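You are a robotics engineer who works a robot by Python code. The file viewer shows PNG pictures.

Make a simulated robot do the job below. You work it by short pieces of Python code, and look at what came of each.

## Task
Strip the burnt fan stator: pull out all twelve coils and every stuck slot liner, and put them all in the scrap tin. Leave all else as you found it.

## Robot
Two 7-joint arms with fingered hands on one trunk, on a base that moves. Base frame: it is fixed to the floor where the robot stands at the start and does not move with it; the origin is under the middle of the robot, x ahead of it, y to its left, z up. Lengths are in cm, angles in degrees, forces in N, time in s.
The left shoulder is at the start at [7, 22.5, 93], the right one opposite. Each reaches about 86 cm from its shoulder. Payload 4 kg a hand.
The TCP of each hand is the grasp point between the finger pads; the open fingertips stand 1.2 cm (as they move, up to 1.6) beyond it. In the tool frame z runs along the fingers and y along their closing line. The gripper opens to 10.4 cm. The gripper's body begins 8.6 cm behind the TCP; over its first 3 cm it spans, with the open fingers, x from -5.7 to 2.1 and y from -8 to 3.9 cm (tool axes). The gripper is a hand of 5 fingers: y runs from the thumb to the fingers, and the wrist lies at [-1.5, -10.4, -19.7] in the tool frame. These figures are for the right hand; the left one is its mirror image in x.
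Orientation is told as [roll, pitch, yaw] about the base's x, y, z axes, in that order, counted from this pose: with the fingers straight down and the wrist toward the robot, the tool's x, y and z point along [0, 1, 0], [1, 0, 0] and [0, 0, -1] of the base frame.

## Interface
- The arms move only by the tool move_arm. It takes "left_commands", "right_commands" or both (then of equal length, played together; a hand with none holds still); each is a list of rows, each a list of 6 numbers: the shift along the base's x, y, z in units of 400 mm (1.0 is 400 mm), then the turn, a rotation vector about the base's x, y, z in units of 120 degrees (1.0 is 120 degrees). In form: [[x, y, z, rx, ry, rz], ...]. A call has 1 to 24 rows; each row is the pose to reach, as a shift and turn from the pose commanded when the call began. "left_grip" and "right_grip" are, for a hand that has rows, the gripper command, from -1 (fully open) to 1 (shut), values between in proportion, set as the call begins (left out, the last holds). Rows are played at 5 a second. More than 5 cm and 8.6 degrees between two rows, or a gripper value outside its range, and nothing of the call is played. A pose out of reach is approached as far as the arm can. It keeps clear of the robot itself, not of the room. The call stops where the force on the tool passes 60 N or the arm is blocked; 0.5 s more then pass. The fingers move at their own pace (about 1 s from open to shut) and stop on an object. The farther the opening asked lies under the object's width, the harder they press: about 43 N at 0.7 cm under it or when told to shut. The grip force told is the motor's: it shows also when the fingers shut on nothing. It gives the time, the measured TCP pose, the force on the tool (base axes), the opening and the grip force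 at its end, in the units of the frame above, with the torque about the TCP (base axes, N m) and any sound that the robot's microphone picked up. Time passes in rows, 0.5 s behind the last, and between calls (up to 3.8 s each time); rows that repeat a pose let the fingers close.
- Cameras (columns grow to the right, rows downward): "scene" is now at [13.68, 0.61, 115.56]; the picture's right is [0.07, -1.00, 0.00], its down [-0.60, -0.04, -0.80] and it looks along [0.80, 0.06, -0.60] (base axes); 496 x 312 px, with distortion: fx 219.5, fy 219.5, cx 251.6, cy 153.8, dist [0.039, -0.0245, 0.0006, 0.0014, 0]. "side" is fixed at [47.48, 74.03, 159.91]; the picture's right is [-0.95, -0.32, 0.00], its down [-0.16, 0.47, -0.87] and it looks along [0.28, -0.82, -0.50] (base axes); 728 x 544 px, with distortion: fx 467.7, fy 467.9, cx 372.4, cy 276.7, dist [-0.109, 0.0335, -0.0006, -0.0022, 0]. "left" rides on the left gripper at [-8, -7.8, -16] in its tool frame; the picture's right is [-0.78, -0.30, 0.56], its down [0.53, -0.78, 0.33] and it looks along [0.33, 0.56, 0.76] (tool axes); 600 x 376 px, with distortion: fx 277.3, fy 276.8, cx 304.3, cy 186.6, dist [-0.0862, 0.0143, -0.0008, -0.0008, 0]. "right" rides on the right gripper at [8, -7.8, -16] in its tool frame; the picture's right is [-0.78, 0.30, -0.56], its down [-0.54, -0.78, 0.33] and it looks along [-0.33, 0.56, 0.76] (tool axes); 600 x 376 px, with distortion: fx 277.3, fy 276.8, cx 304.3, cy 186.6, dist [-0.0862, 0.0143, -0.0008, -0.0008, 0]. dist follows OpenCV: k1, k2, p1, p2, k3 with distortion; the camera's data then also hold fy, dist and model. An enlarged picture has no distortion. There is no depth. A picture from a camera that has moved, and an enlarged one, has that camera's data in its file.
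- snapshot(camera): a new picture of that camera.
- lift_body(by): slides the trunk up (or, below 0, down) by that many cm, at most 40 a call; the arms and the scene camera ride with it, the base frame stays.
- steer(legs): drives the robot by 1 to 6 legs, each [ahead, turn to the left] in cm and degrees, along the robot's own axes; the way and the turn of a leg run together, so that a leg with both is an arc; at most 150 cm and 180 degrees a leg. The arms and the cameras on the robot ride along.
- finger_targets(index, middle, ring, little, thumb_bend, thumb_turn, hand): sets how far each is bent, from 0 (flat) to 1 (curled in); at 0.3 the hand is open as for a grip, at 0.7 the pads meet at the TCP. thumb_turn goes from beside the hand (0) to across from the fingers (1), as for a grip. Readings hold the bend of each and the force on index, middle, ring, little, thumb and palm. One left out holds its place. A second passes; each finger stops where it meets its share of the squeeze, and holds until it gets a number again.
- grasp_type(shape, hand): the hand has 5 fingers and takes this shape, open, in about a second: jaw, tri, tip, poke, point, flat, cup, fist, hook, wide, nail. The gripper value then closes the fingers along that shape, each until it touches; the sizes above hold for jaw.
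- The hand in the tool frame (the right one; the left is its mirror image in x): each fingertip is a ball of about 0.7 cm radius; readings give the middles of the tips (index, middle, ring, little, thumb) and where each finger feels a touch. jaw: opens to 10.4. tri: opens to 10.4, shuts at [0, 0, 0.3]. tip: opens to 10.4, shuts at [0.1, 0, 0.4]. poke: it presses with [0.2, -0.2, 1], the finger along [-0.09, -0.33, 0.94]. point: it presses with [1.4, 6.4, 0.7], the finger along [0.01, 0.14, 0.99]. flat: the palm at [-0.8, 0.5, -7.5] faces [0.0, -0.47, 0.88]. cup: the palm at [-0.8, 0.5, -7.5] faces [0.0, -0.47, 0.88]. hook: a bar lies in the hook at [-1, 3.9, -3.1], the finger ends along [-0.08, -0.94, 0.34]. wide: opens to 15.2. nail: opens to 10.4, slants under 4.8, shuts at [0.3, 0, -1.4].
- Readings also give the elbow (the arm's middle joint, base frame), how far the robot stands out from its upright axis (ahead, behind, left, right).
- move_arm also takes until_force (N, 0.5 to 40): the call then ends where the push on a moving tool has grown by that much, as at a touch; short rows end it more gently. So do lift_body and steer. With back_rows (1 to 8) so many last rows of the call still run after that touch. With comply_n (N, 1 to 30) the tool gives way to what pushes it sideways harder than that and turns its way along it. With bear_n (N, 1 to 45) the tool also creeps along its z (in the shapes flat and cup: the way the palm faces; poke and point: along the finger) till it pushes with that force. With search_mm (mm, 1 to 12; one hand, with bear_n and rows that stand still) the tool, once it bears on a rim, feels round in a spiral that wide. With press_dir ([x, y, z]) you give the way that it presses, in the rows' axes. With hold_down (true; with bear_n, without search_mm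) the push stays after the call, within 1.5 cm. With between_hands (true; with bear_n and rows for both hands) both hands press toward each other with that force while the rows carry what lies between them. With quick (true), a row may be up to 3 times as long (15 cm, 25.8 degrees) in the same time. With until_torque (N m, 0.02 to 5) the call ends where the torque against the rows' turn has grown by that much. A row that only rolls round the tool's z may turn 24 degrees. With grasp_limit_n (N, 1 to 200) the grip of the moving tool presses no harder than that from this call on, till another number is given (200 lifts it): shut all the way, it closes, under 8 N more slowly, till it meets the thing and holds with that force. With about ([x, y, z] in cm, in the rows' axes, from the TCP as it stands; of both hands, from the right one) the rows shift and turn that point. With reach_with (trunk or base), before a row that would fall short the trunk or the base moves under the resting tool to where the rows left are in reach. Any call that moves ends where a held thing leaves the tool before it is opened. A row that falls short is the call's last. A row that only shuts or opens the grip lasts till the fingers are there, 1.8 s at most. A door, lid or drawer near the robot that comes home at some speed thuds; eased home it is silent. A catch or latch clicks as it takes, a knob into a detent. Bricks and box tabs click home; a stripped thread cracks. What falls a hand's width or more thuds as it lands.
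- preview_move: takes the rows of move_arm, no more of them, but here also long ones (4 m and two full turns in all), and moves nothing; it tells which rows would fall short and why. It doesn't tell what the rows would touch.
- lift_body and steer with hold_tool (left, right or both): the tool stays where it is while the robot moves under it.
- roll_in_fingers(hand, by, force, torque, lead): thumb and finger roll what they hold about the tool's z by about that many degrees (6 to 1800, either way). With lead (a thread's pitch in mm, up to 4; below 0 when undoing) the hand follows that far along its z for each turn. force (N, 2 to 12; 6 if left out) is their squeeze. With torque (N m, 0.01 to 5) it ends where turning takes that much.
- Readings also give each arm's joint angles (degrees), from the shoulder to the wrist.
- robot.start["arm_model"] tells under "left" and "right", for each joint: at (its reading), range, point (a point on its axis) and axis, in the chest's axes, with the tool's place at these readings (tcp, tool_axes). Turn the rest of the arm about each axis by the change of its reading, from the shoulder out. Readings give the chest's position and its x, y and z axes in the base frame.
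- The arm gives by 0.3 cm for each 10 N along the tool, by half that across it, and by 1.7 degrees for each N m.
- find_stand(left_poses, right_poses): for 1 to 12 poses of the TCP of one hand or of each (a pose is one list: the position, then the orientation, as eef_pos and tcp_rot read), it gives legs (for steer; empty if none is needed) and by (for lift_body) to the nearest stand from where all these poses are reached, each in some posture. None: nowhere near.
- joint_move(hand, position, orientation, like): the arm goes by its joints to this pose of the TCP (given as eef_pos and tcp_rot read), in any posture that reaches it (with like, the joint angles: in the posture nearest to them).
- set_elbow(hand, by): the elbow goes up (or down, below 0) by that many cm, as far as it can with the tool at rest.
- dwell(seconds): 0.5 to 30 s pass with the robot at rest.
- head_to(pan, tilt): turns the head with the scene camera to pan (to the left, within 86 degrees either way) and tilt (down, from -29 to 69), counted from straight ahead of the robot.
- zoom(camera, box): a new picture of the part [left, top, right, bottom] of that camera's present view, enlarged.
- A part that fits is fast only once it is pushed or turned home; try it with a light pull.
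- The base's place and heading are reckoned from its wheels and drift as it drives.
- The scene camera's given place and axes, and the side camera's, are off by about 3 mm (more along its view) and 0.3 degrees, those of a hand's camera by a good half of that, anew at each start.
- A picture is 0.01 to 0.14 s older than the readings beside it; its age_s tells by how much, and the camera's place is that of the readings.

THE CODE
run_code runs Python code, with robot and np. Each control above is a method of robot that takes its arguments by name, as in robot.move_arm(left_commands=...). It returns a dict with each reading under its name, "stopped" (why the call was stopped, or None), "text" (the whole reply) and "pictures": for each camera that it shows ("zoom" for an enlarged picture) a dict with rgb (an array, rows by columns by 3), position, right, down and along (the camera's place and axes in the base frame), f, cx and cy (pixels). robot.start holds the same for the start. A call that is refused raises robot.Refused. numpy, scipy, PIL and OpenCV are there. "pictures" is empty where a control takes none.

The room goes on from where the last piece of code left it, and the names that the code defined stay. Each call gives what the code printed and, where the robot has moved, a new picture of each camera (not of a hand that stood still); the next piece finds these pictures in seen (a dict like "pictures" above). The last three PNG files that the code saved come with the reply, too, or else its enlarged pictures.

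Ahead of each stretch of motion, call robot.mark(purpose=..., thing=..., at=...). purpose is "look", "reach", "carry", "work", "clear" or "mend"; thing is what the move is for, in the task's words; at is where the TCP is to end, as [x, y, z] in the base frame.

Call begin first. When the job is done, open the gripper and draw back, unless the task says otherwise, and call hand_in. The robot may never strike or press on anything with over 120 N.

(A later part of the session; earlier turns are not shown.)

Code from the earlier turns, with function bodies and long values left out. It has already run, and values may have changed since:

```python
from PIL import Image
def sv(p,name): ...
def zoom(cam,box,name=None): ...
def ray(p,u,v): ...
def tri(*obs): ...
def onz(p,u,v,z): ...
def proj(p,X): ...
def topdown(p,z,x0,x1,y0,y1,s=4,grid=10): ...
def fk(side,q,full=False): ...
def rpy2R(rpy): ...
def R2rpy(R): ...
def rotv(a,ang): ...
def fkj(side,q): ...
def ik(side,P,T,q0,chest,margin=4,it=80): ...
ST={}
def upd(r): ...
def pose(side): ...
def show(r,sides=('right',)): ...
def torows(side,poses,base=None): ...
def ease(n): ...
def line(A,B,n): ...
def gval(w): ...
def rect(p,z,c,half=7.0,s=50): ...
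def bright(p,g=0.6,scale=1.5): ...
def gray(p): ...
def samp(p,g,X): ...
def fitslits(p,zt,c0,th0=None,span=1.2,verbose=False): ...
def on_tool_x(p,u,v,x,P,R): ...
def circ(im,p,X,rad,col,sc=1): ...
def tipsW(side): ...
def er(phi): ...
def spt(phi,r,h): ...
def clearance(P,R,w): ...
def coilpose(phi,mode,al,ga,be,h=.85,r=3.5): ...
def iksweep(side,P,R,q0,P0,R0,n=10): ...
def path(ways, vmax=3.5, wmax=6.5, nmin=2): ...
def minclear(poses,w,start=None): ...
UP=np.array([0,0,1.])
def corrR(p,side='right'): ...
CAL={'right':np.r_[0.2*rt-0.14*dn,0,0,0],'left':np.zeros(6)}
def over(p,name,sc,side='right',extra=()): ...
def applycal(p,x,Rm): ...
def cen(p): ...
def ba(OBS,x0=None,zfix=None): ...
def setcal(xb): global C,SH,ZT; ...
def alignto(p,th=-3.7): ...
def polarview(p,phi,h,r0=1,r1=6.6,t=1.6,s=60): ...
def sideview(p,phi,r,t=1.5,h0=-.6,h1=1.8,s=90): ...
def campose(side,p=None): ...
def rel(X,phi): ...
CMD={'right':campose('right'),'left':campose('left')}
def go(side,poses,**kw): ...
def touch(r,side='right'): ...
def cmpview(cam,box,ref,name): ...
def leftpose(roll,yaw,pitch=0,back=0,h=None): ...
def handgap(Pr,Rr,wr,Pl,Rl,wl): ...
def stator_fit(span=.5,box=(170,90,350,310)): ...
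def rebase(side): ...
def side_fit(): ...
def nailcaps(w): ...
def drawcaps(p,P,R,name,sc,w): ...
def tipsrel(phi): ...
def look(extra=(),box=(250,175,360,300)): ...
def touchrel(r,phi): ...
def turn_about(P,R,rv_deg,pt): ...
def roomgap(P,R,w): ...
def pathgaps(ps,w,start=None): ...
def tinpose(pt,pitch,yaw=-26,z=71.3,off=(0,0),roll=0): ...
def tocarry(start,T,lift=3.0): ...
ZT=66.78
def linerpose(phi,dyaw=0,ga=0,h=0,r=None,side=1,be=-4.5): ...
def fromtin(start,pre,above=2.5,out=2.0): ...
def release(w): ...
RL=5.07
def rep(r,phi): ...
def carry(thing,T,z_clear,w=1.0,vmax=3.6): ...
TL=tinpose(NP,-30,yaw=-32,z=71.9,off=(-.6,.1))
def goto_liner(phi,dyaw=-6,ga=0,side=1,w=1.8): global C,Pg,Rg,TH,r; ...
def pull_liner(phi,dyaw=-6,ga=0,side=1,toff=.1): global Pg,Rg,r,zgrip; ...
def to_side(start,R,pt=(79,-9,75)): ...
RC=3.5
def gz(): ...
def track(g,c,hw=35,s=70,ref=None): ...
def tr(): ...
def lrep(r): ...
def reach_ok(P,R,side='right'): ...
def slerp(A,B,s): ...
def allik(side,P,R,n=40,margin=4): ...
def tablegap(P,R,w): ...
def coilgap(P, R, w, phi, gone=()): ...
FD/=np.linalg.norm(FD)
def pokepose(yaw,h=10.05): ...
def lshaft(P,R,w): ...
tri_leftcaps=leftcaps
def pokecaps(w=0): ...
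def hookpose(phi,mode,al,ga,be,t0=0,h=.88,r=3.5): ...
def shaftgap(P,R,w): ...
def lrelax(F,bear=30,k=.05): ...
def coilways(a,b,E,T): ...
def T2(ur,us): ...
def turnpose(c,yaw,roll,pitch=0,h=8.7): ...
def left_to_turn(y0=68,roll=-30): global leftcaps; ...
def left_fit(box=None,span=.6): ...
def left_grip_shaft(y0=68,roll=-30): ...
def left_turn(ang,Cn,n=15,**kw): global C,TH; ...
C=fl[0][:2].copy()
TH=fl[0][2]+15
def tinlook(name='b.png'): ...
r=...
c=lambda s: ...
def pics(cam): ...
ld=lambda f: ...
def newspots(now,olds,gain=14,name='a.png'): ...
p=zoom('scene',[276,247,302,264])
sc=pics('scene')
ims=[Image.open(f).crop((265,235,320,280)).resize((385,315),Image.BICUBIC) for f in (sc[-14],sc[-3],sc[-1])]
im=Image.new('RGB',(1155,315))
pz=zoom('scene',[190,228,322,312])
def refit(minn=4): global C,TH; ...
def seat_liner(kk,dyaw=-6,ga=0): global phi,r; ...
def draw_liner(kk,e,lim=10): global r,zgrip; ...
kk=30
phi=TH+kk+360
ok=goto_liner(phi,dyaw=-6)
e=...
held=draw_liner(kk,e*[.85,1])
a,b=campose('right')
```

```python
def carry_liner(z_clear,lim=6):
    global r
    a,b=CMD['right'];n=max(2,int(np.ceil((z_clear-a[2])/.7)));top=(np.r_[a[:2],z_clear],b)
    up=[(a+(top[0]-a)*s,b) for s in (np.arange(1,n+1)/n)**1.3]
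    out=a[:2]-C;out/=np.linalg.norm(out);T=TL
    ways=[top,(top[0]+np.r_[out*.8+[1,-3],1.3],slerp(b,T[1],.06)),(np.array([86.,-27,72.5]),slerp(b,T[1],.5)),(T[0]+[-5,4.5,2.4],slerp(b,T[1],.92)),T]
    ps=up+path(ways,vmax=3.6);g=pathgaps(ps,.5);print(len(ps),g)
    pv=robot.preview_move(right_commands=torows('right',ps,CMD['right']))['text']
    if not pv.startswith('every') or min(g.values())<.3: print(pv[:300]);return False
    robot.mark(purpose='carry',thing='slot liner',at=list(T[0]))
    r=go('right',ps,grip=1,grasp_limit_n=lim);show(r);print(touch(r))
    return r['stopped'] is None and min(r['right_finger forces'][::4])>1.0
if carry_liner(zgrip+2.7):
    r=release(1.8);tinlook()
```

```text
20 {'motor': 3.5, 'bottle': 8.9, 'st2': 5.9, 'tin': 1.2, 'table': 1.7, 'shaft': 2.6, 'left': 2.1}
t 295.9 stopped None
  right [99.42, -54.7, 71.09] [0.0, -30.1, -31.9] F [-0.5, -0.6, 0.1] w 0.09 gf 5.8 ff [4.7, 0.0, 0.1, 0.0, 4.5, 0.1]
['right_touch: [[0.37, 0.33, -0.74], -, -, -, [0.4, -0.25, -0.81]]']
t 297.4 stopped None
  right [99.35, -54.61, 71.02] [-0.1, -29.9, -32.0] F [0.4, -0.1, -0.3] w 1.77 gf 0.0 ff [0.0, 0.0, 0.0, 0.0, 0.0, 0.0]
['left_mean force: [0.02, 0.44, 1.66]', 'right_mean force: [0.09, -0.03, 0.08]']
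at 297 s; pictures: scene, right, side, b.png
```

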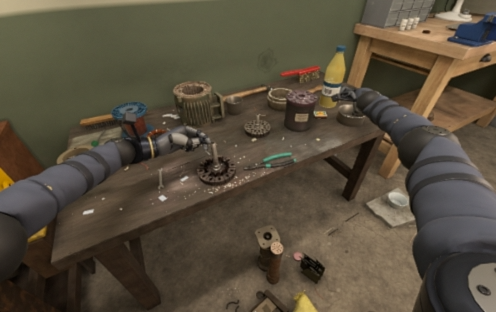

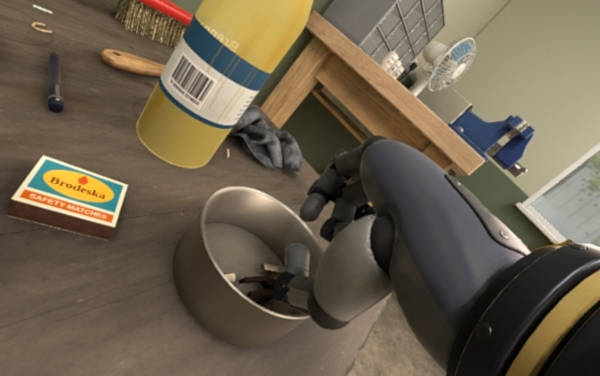

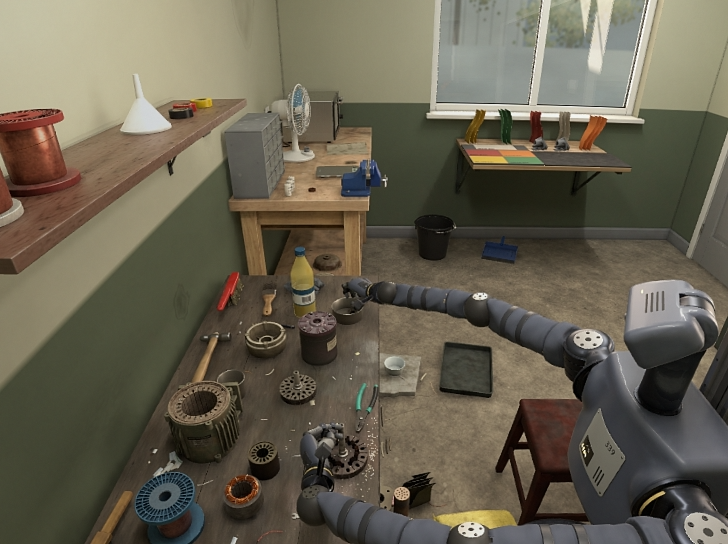

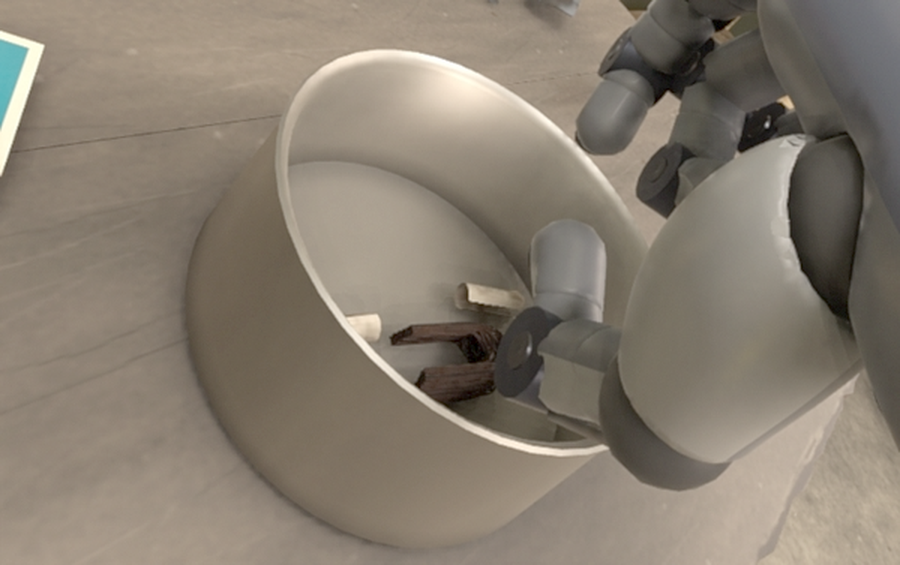

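```python
p=zoom('side',[326,288,368,328]);bright(p,g=.6,scale=1.3).save('a.png')
p=zoom('right',[235,255,325,325]);bright(p,g=.5,scale=1.5).save('b.png')
```

```text
at 297 s; pictures: a.png, b.png
```

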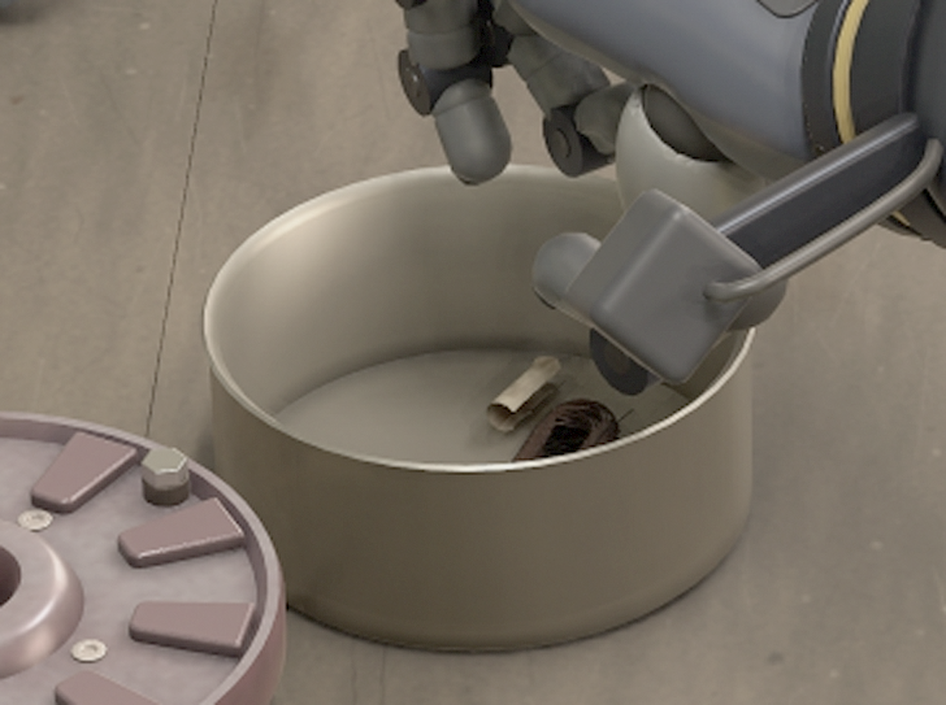

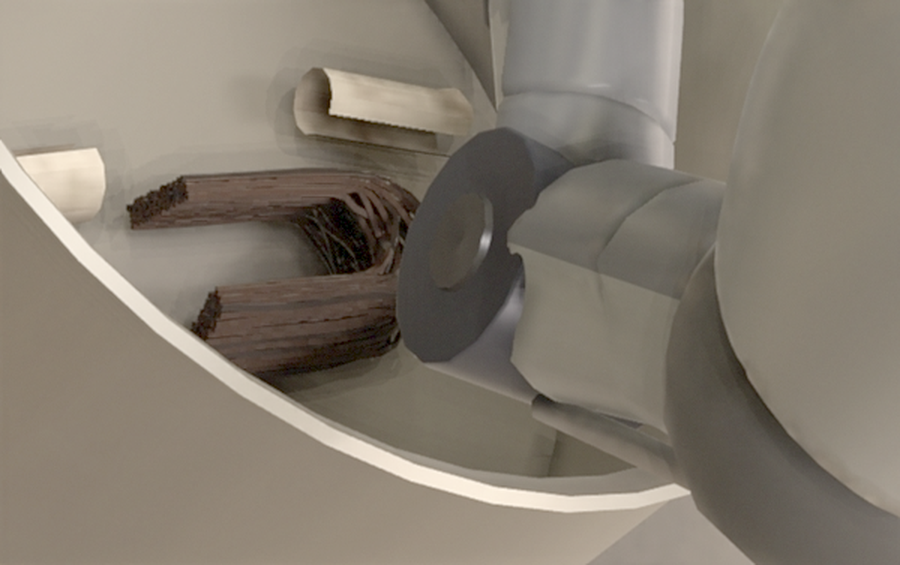

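```python
leftcaps=pokecaps;PK=np.array([-.17,.16,.32])+FD*.68
for lyaw in (-25,-40,-55):
    Pp,Rp=pokepose(lyaw);o=[]
    for k in (270,300,330):
        for ga in (12,16):
            P,R,yaw=hookpose(TH+k,'i',28,ga,-6,.05);o.append((k,ga,handgap(P,R,1.7,Pp,Rp,0),handgap(P+UP*2.6,R,1,Pp,Rp,0)))
    print(lyaw,o)
for k in (270,300,330):
    P,R,yaw=hookpose(TH+k,'i',28,14,-6,.05);print(k,yaw,shaftgap(P,R,1.7),shaftgap(P,R,.65),coilgap(P,R,1.7,TH+k),robot.preview_move(right_commands=torows('right',path(fromtin(CMD['right'],(P,R)),vmax=4),CMD['right']))['text'][:130])
al,bl=campose('left');Pp,Rp=pokepose(-40)
print(iksweep('left',Pp,Rp,np.array(ST['left_joint angles']),al,bl,14)[:2])
```

```text
-25 [(270, 12, 0.33, -2.02), (270, 16, 0.37, -1.8), (300, 12, 1.7, 0.73), (300, 16, 2.07, 1.16), (330, 12, 1.56, 0.53), (330, 16, 1.92, 0.96)]
-40 [(270, 12, 1.6, -0.2), (270, 16, 1.99, 0.46), (300, 12, 1.63, 0.63), (300, 16, 1.99, 1.06), (330, 12, 1.49, 0.44), (330, 16, 1.85, 0.87)]
-55 [(270, 12, 1.7, 0.73), (270, 16, 2.07, 1.16), (300, 12, 1.56, 0.53), (300, 16, 1.92, 0.96), (330, 12, 1.44, 0.37), (330, 16, 1.8, 0.8)]
270 -22.101999999999975 (-0.07, 0) (-0.06, 0) ((0.04, 1, 0), 0.63, 1) every row is in reach
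right fingertips at the last pose, as now bent (base frame): [[77.1, 2.8, 67.5], [74.1, 1.9, 70.3], [73.1, 0
300 7.898000000000025 (-0.07, 0) (-0.06, 0) ((0.04, 1, 0), 0.63, 1) every row is in reach
right fingertips at the last pose, as now bent (base frame): [[77.9, 2.1, 67.5], [75.7, -0.2, 70.3], [75.6, 
330 37.898000000000025 (-0.07, 0) (-0.06, 0) ((0.04, 1, 0), 0.63, 1) every row is in reach
right fingertips at the last pose, as now bent (base frame): [[78.9, 1.8, 67.5], [78.2, -1.2, 70.3], [79.0, 
(array([ 113.42614911,   -2.08945725, -131.51502423,   68.23560868,
         -4.08835596,   11.96555952,  136.81180877]), np.float64(0.00048160493548425365))
at 297 s; pictures: scene, side
```

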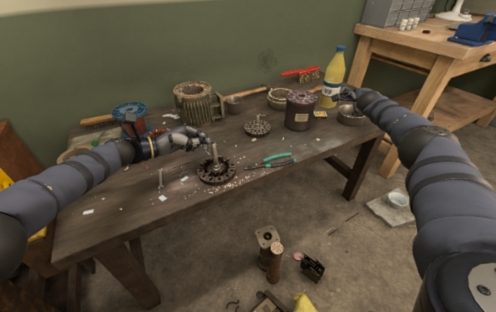

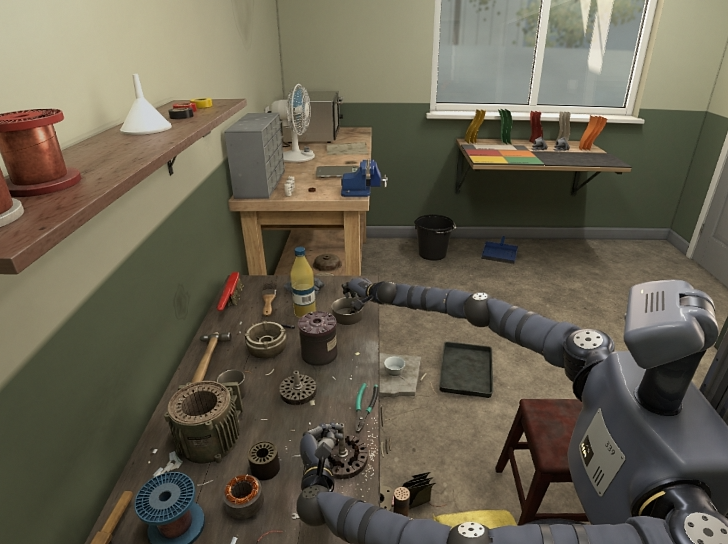

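```python
def left_to_poke(yaw=-55):
    global leftcaps,r,Pp,Rp
    al,bl=rebase('left');Pp,Rp=pokepose(yaw)
    zb=-bl[:,2].copy();zb[2]=0;zb/=np.linalg.norm(zb)
    ways=[(al,bl),(al+zb*1.0+UP*1.6,slerp(bl,Rp,.1)),(Pp+zb*1.5+UP*2.6,slerp(bl,Rp,.6)),(Pp+UP*2.2,Rp)]
    ps=path(ways,vmax=2.2,wmax=7.5);leftcaps=tri_leftcaps
    print(len(ps),[lshaft(p_,t_,max(.3,ST['left_grip_width'])) for p_,t_ in ps[:6]])
    pv=robot.preview_move(left_commands=torows('left',ps,CMD['left']))['text']
    if not pv.startswith('every'): print(pv[:300]);return False
    robot.mark(purpose='reach',thing='stator',at=list(Pp))
    r=go('left',ps);r=upd(robot.grasp_type(shape='poke',hand='left'));leftcaps=pokecaps;lrep(r);print(r['left_joint angles'],r['left_elbow']);return True
def shaft_top():
    fl,q=left_fit();print(fl);al,bl=campose('left')
    X=np.r_[fl[0][:2],ZT+10.05];u=proj(robot.snapshot(camera='left')['pictures']['left'],X)[0]
    q=applycal(zoom('left',[int(u[0]-45),int(u[1]-45),int(u[0]+45),int(u[1]+35)]),CAL['left'],bl);im=np.array(bright(q,scale=1.5));circ(im,q,X,.04,(255,0,0),1.5);Image.fromarray(im).save('a.png')
    return fl
if left_to_poke(): fl=shaft_top()
```

```text
12 [2.16, 2.7, 3.0, 3.42, 3.85, 4.19]
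302.5 [79.02, 4.31, 79.81] [79.18  4.27 79.68] [0.4, -0.2, 0.2] [0.0, 0.1, 0.0, 0.0, 0.1, 0.0] 0.0 [[-0.19, 0.31, 0.37], [0.9, -0.49, -4.27], [-1.13, 0.12, -3.74]]
[106.5, -1.3, -122.1, 54.4, -6.8, 33.3, 123.8] [44.89, 32.89, 101.88]
(array([ 79.258,   4.026, -98.949]), 11, 0.002)
at 303 s; pictures: scene, left, side, a.png
```

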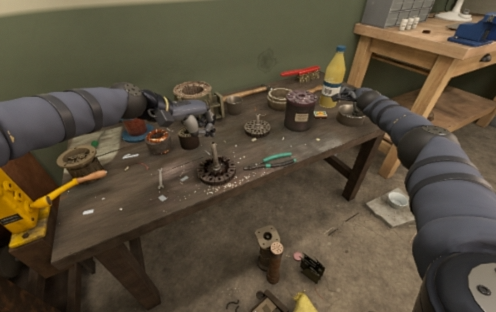

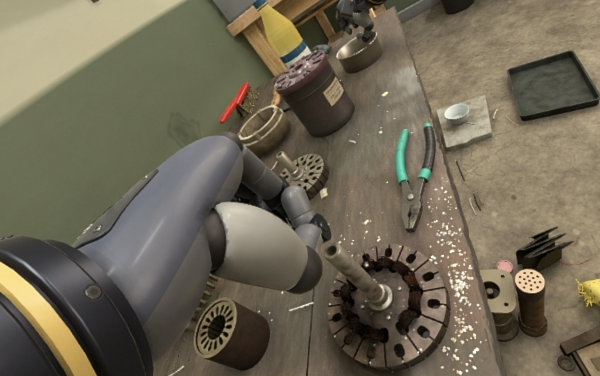

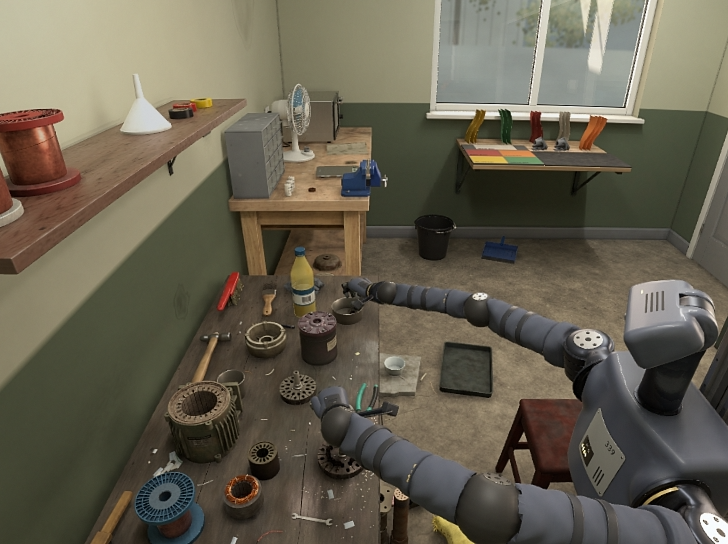

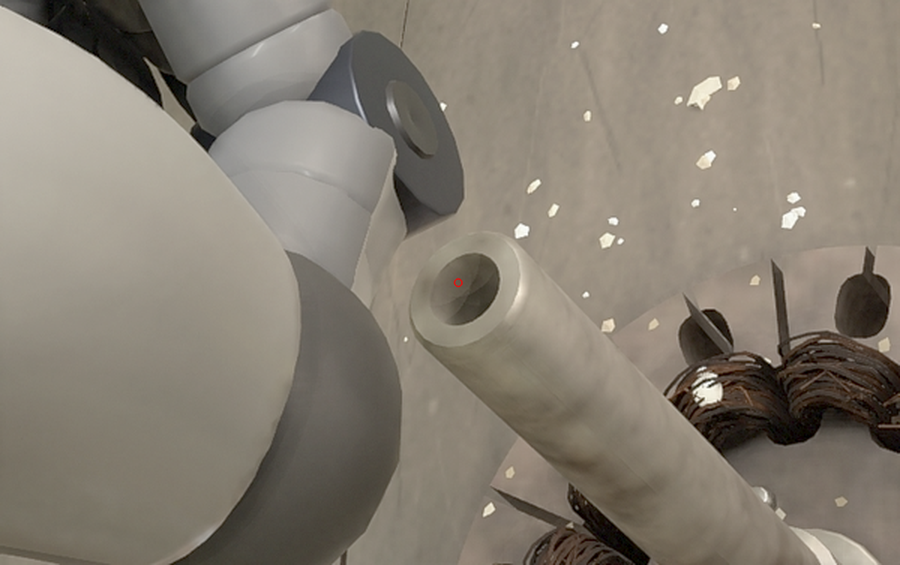

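```python
def left_press(Cl,bear=33):
    global r
    al,bl=rebase('left');dy=bl[:2,1]/np.linalg.norm(bl[:2,1])
    tip=np.r_[Cl-dy*.15,ZT+10.05+.68];P_=tip-bl@np.array([-.17,.16,.32])
    robot.mark(purpose='work',thing='stator',at=list(P_))
    r=go('left',[(P_+UP*1.0,bl),(P_+UP*.4,bl),(P_+UP*.1,bl)])
    al,bl=campose('left');t=al+bl@np.array(r['left_fingertips'][0]);d=np.r_[(tip-t)[:2],0];print('tip err',(tip-t).round(2))
    al,bl=rebase('left')
    r=go('left',[(al+d,bl)]*7,bear_n=bear,press_dir=[0,0,-1],hold_down=True);lrep(r);print(r['left_wrist_force'],touch(r,'left')[1:2])
    al,bl=campose('left');print('tip-C',(al+bl@np.array(r['left_fingertips'][0]))[:2]-Cl)
left_press(fl[0][:2]+np.array([-.05,0]))
p=zoom('scene',[195,120,235,160]);bright(p,scale=1.5).save('a.png')
```

```text
tip err [ 0.16 -0.09 -0.23]
305.0 [78.94, 4.51, 77.51] [79.26  4.64 77.51] ['left_mean force: [-2.63, 0.77, 20.96]'] [31.6, 0.1, 0.1, 0.1, 0.1, 0.1] 0.1 [[-0.12, -0.06, 0.3], [0.87, -0.43, -4.65], [-0.56, -0.4, -4.07]]
[-3.8, 1.4, 31.0] ['left_touch: [[-0.08, 0.33, 0.94], -, -, -, -]']
tip-C [-0.04493002  0.48699764]
at 305 s; pictures: scene, right, left, side, a.png
```

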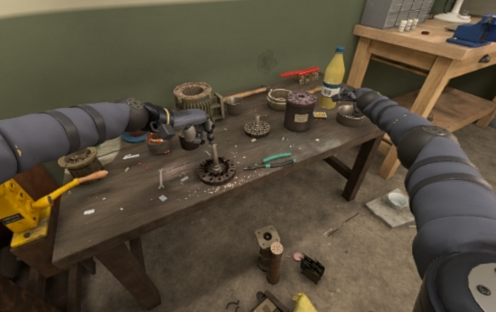

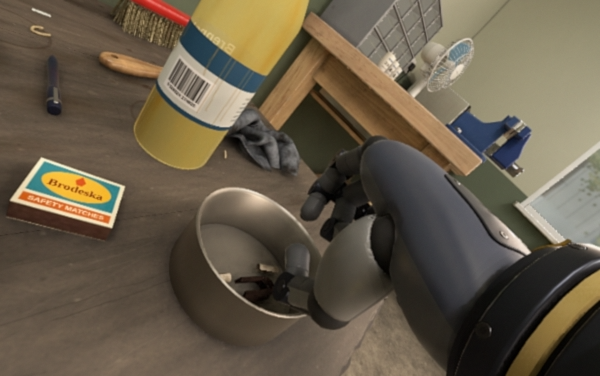

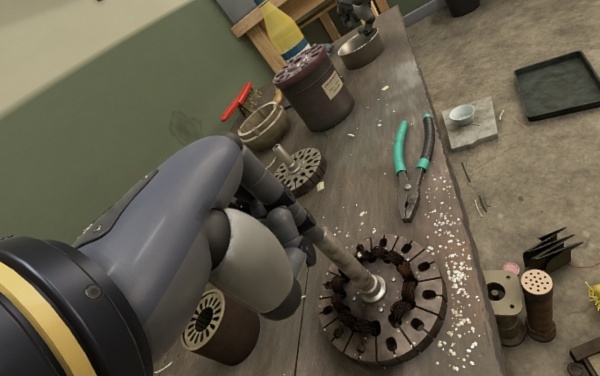

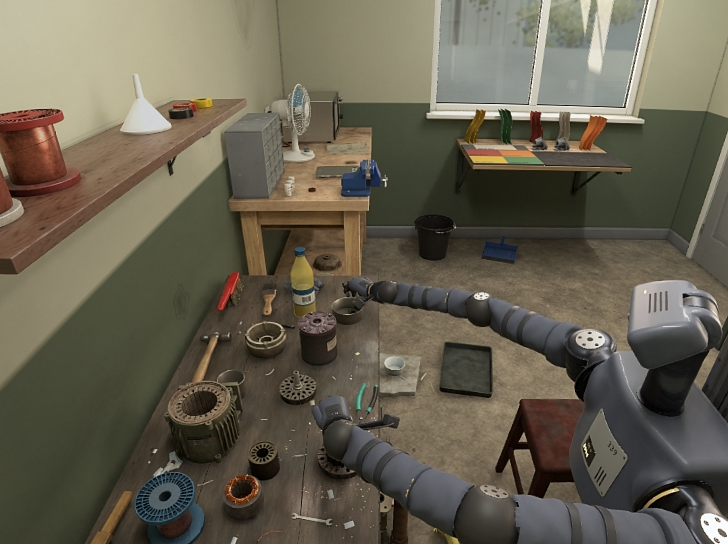

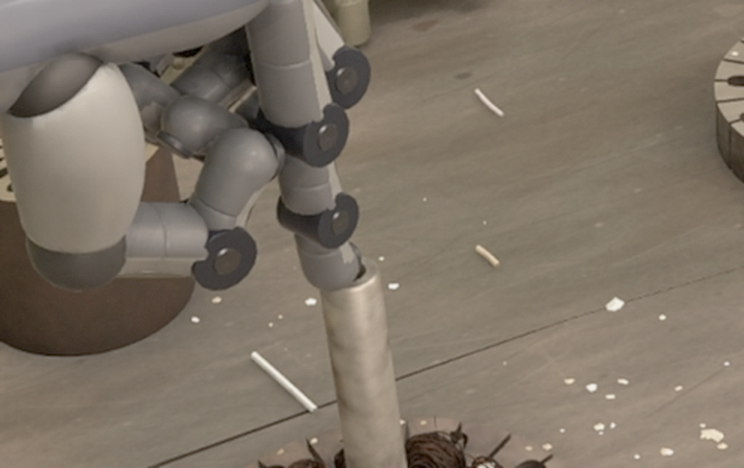

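```python
AL,GA,BE,T0=28,14,-6,.08
def goto_coil(kk,w=1.75):
    global r,phi
    phi=TH+kk;P,R,yaw=hookpose(phi,'i',AL,GA,BE,T0);a,b=rebase('right');CMD['left']=campose('left')
    X=np.r_[R[:2,0],0];X/=np.linalg.norm(X)
    ways=[(a,b),(a+[-5,4.5,2.4],slerp(b,R,.06)),(np.array([83.,-26,73.5]),slerp(b,R,.55)),(P+UP*3.0-X*5.0,slerp(b,R,.97)),(P+UP*1.75-X*1.3,R),(P+UP*1.35-X*.1,R)]
    ps=path(ways,vmax=4);g=pathgaps(ps,w);print(len(ps),g)
    pv=robot.preview_move(right_commands=torows('right',ps,CMD['right']))['text']
    if not pv.startswith('every') or min(v for k,v in g.items() if k!='shaft')<.25 or g['shaft']<-.1: print(pv[:300]);return False
    robot.mark(purpose='reach',thing='coil',at=list(P))
    r=go('right',ps+[ps[-1]],grip=gval(w));print(refit());phi=TH+kk;rep(r,phi);print('left',r['left_wrist_force'],r['left_fingertips'][0])
    return r['stopped'] is None
def seat_coil(kk):
    global r,phi
    phi=TH+kk;E=er(phi);T_=er(phi+90);a,b=rebase('right');tp=np.array(tipsrel(phi))
    d=E*(3.5-tp[:,0].mean())+T_*(T0-tp[:,1].mean());dz=tp[:,2].mean()-.98
    r=go('right',[(a+d-UP*dz*s,b) for s in (.3,.7,1,1)],bear_n=3,press_dir=[0,0,-1]);print(refit());phi=TH+kk;rep(r,phi)
    tp=np.array(tipsrel(phi));e=np.array([3.5-tp[:,0].mean(),T0-tp[:,1].mean()]);print('err',e.round(2))
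    look([spt(phi,RC,1.15)],box=(235,170,365,300));return e
kk=330
if goto_coil(kk): e=seat_coil(kk)
```

```text
18 {'motor': 5.5, 'bottle': 9.8, 'st2': 7.9, 'tin': 1.1, 'table': 1.9, 'shaft': 0.2, 'left': 1.0}
(array([ 79.075,   3.92 , -99.031]), 9, 0.004)
t 310.1 tcp [78.14, 1.25, 67.44] F(r,t,z) [-0.9, 0.3, 1.0] w 1.86 gf 0.1 ff [0.0, 0.1] tips [[1.46, 0.94, 2.26], [4.48, -0.58, 1.92]] touch None [] 
left [-8.2, 5.2, 32.2] [-0.21, 0.23, 0.39]
(array([ 78.99 ,   4.035, -98.95 ]), 8, 0.004)
t 311.2 tcp [77.84, 0.72, 66.3] F(r,t,z) [1.4, -0.6, 5.5] w 1.89 gf 0.0 ff [0.1, 5.3] tips [[2.05, 0.88, 1.07], [4.94, -0.71, 0.91]] touch [[5.29, -0.59, -0.07]] [] 
err [ 0.   -0.01]
at 311 s; pictures: scene, right, side, a.png
```

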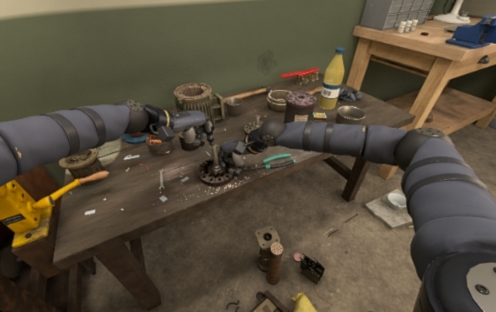

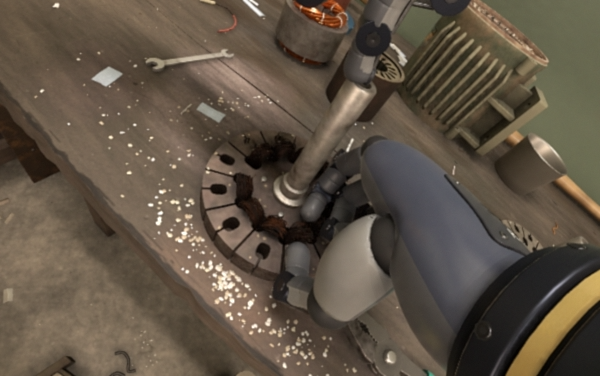

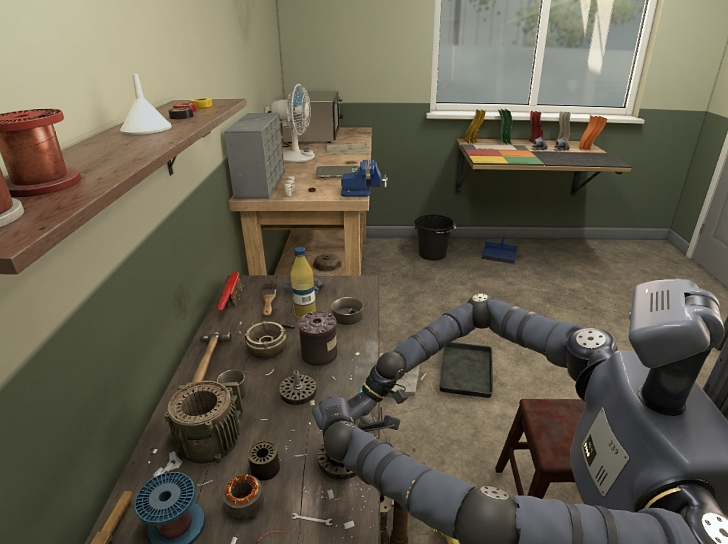

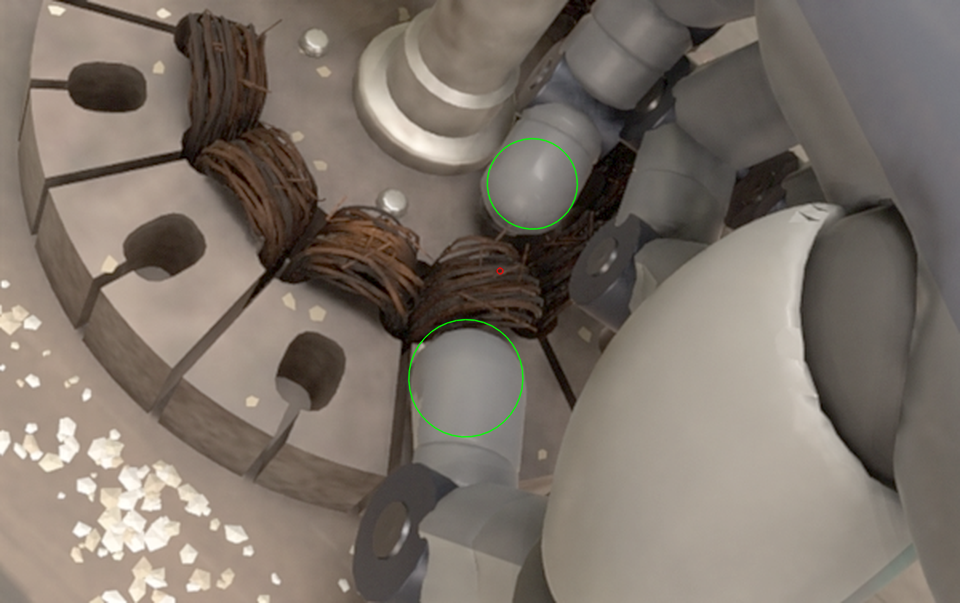

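```python
print(r['left_wrist_force'])
if np.hypot(*r['left_wrist_force'][:2])>5: r=lrelax(r['left_wrist_force'],bear=33,k=.06)
a,b=rebase('right')
robot.mark(purpose='work',thing='coil',at=list(a+UP*2.5))
r=go('right',[(a,b)]*4,grip=1,grasp_limit_n=30,bear_n=3,press_dir=[0,0,-1]);rep(r,phi);print(r['right_fingertips'][::4],touch(r))
look([spt(phi,RC,1.15)],box=(235,170,365,300))
```

```text
[-7.8, 5.1, 31.6]
312.3 [78.49, 5.23, 77.34] [78.61  5.22 77.39] [-5.2, 4.9, 32.5] [31.0, 0.1, 0.0, 0.0, 0.0, 0.0] 0.1 [[-0.06, 0.69, 0.49], [0.87, -0.43, -4.65], [-0.56, -0.42, -4.1]]
[-5.2, 4.9, 32.5]
t 314.4 tcp [77.72, 0.74, 66.19] F(r,t,z) [1.0, -2.5, 4.2] w 0.35 gf 29.6 ff [29.4, 26.5] tips [[2.77, 0.32, 1.13], [4.51, -0.29, 0.8]] touch [[2.97, 0.1, 0.7], [3.82, -0.72, 0.31]] [] 
[[0.37, 0.77, -1.54], [0.08, -1.08, -1.47]] ['left_mean force: [-1.02, 1.6, 30.94]', 'right_mean force: [-2.73, 0.11, 4.21]', 'right_touch: [[0.38, 0.45, -1.13], -, -, -, [0.64, -0.72, -0.79]]']
at 314 s; pictures: scene, right, side, a.png
```

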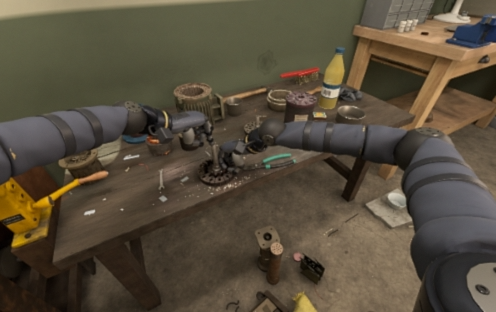

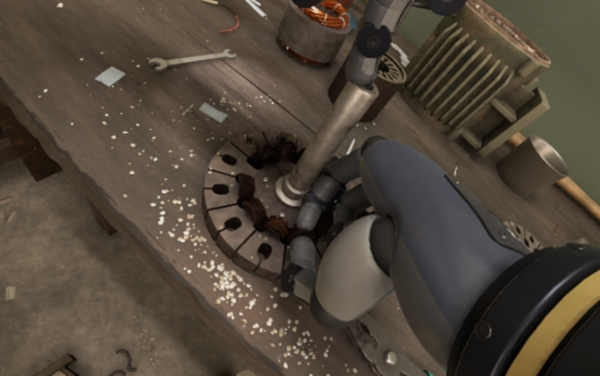

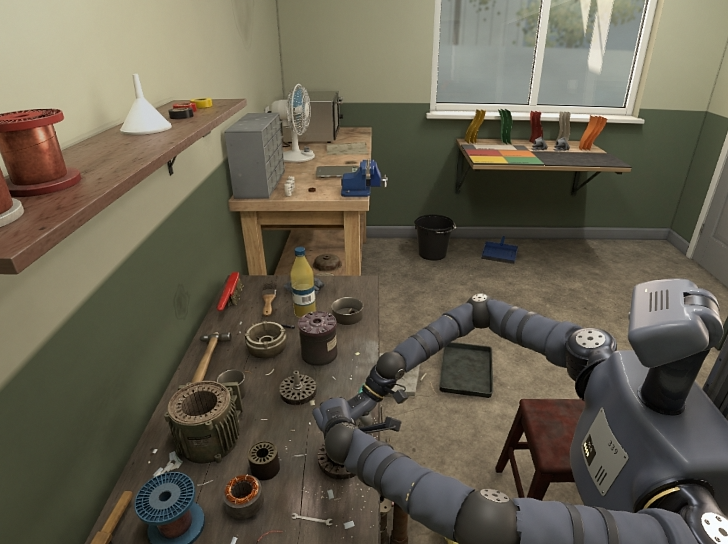

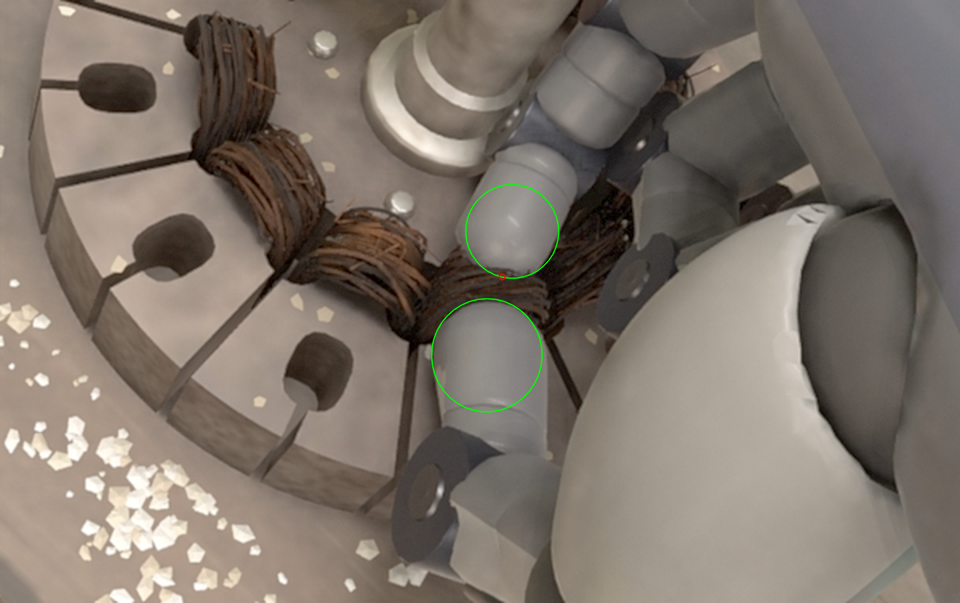

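```python
def pull_coil(kk,first=1.6,fmax=33,**kw):
    global r,zgrip
    phi=TH+kk;a,b=rebase('right');zgrip=a[2];tot=first
    robot.mark(purpose='work',thing='coil',at=list(a+UP*2.5))
    r=go('right',[(a+UP*first*s,b) for s in (.2,.4,.6,.8,1)],**kw);Fm=rep(r,phi)
    while not (r['stopped'] or 'heard' in r['text'] or Fm[2]<-fmax or Fm[2]>-6 or tot>3.6):
        a,b=CMD['right'];r=go('right',[(a+UP*.2,b),(a+UP*.38,b)]);tot+=.38;Fm=rep(r,phi);print('    ',r['right_fingertips'][::4],r['left_wrist_force'])
    print('rise',round(campose('right')[0][2]-zgrip,2),r['right_fingertips'][::4],touch(r))
    look([spt(phi,RC,1.15)],box=(235,170,365,300))
    p0=robot.snapshot(camera='scene')['pictures']['scene'];u=proj(p0,spt(0,0,1))[0]
    bright(zoom('scene',[int(u[0]-22),int(u[1]-20),int(u[0]+26),int(u[1]+15)]),g=.5,scale=1.6).save('b.png')
    return 'pop' in r['text']
popped=pull_coil(kk)
```

```text
t 315.9 tcp [77.72, 0.7, 66.68] F(r,t,z) [-0.3, -3.3, -18.3] w 0.0 gf 29.7 ff [28.1, 22.5] tips [[2.75, 0.31, 1.19], [4.52, -0.1, 1.17]] touch [[2.92, 0.21, 1.02], [3.76, -0.52, 0.52]] [] 
t 316.8 tcp [77.74, 0.72, 66.72] F(r,t,z) [-2.7, -2.5, -23.6] w 0.0 gf 30.1 ff [30.3, 25.7] tips [[2.86, 0.37, 1.36], [4.51, 0.02, 1.3]] touch [[3.04, 0.32, 1.24], [3.94, -0.12, 1.04]] [] 
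     [[0.42, 0.59, -1.17], [-0.01, -1.03, -1.36]] [-3.2, -2.3, 35.0]
t 318.4 tcp [77.73, 0.77, 68.49] F(r,t,z) [0.6, -0.2, 0.2] w 0.0 gf 30.1 ff [30.4, 31.2] tips [[3.0, 0.25, 3.1], [4.41, 0.0, 3.2]] touch [[3.13, 0.24, 3.0], [3.94, -0.07, 3.05]] ['heard: pop'] 
     [[0.38, 0.56, -1.35], [0.01, -0.78, -1.7]] [-0.6, -0.3, 32.9]
rise 2.17 [[0.38, 0.56, -1.35], [0.01, -0.78, -1.7]] ['right_touch: [[0.31, 0.43, -1.28], -, -, -, [0.24, -0.41, -1.44]]', 'heard: pop']
at 318 s; pictures: scene, right, side, a.png, b.png
```

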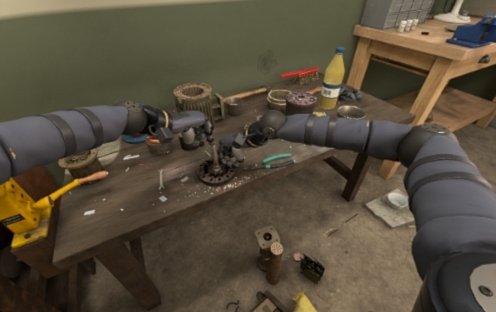

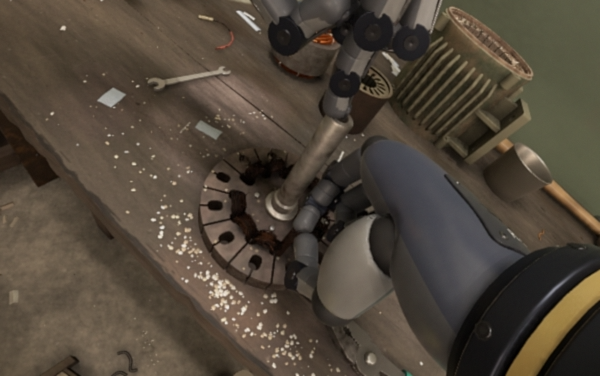

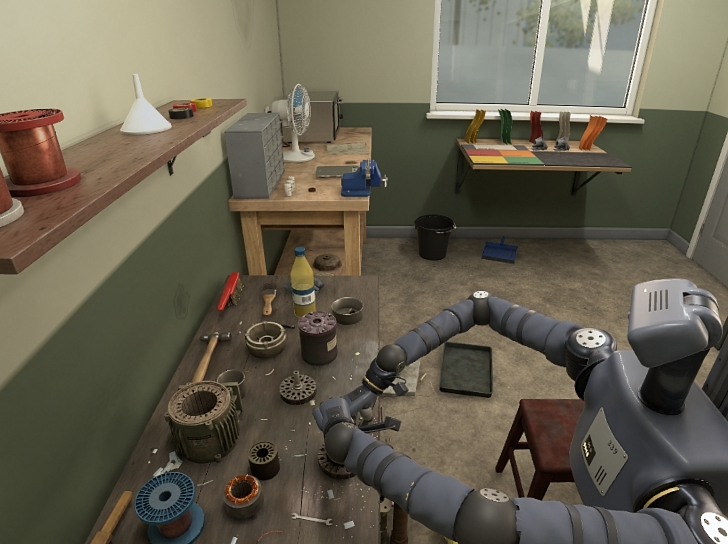

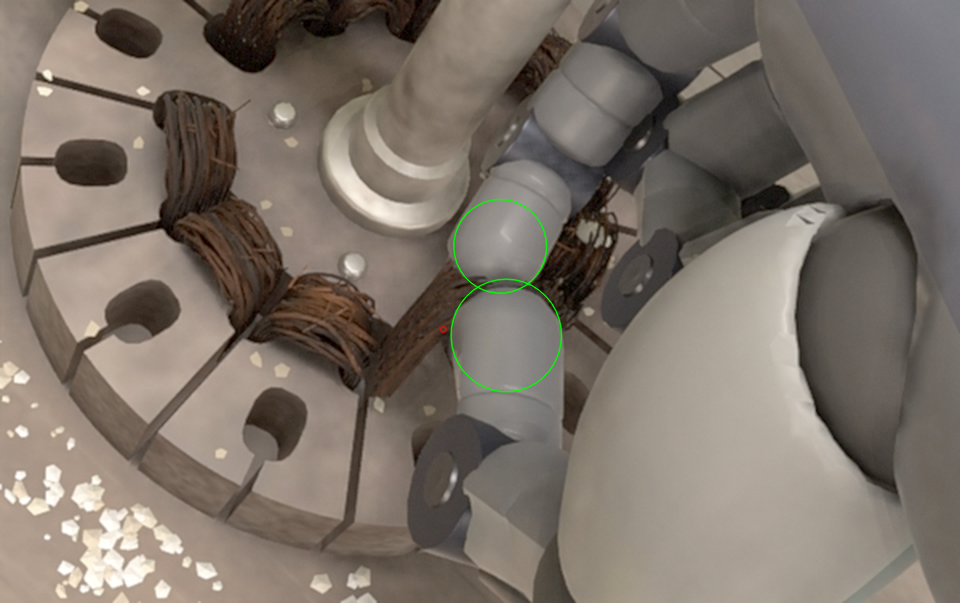

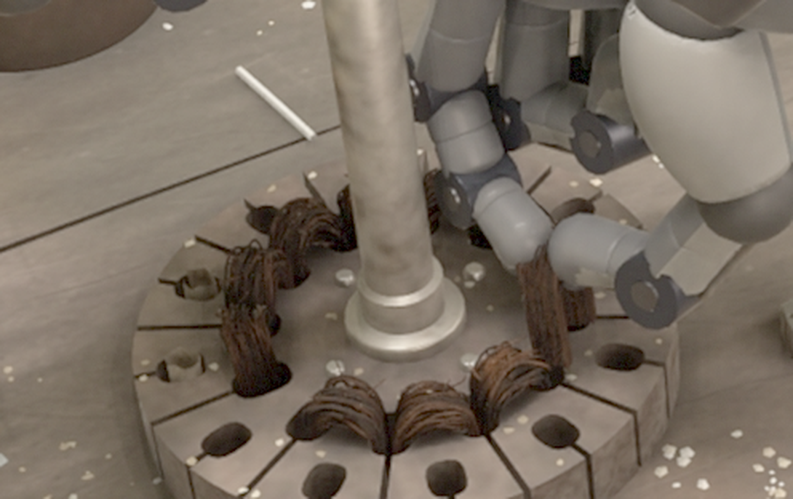

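```python
def carry_coil(kk,lim=10,off=(0,0)):
    global r
    phi=TH+kk;E=er(phi);a,b=rebase('right');CMD['left']=campose('left')
    T=(TL[0]+np.r_[off,0.0],TL[1]);up=max(.3,zgrip+2.7-a[2]);X=np.r_[b[:2,0],0];X/=np.linalg.norm(X)
    n=int(np.ceil(up/.55));first=[(a+(UP*up+E*.15)*s,b) for s in np.arange(1,n+1)/n];a1=first[-1][0]
    ways=[first[-1],(a1+UP*.9+E*1.3-X*.5,b),(a1+UP*2.4+E*1.5-X*3.0+np.array([.5,-2.,0]),slerp(b,T[1],.08)),(np.array([85.5,-26,74.]),slerp(b,T[1],.55)),(T[0]+[-5,4.5,3.2],slerp(b,T[1],.92)),(T[0]+[-1,.9,1.3],T[1]),T]
    ps=first+path(ways,vmax=3.8);g=pathgaps(ps,.5);print(len(ps),g)
    pv=robot.preview_move(right_commands=torows('right',ps[:24],CMD['right']))['text']
    if len(ps)>24 or not pv.startswith('every') or min(v for k,v in g.items() if k!='shaft')<.2: print(pv[:300]);return False
    robot.mark(purpose='carry',thing='coil',at=list(T[0]))
    r=go('right',ps,grip=1,grasp_limit_n=lim);show(r);print(touch(r),r['right_fingertips'][::4])
    return r['stopped'] is None and min(r['right_finger forces'][::4])>1.0
def drop_coil():
    global r
    r=release(2.0);tinlook('a.png');bright(zoom('side',[326,284,368,326]),g=.6,scale=1.1).save('b.png')
if carry_coil(kk,off=(.5,-.3)): drop_coil()
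```

```text
19 {'motor': 3.3, 'bottle': 8.5, 'st2': 8.8, 'tin': 1.6, 'table': 3.2, 'shaft': 0.2, 'left': 1.2}
t 323.0 stopped None
  right [100.35, -54.56, 71.47] [0.6, -29.9, -32.4] F [0.1, 0.3, 0.8] w 0.08 gf 10.2 ff [8.7, 0.1, 0.1, 0.0, 8.4, 0.0]
['right_touch: [[0.47, 0.43, -1.27], -, -, -, [0.22, -0.49, -1.33]]'] [[0.38, 0.56, -1.35], [0.12, -1.03, -1.48]]
t 324.7 stopped None
  right [100.12, -54.78, 71.46] [0.7, -29.9, -32.4] F [0.6, 0.0, -0.3] w 1.98 gf 0.0 ff [0.0, 0.1, 0.0, 0.0, 0.0, 0.0]
['left_mean force: [1.43, -0.88, 32.28]', 'right_mean force: [0.23, -0.02, 0.03]']
at 325 s; pictures: scene, right, side, a.png, b.png
```

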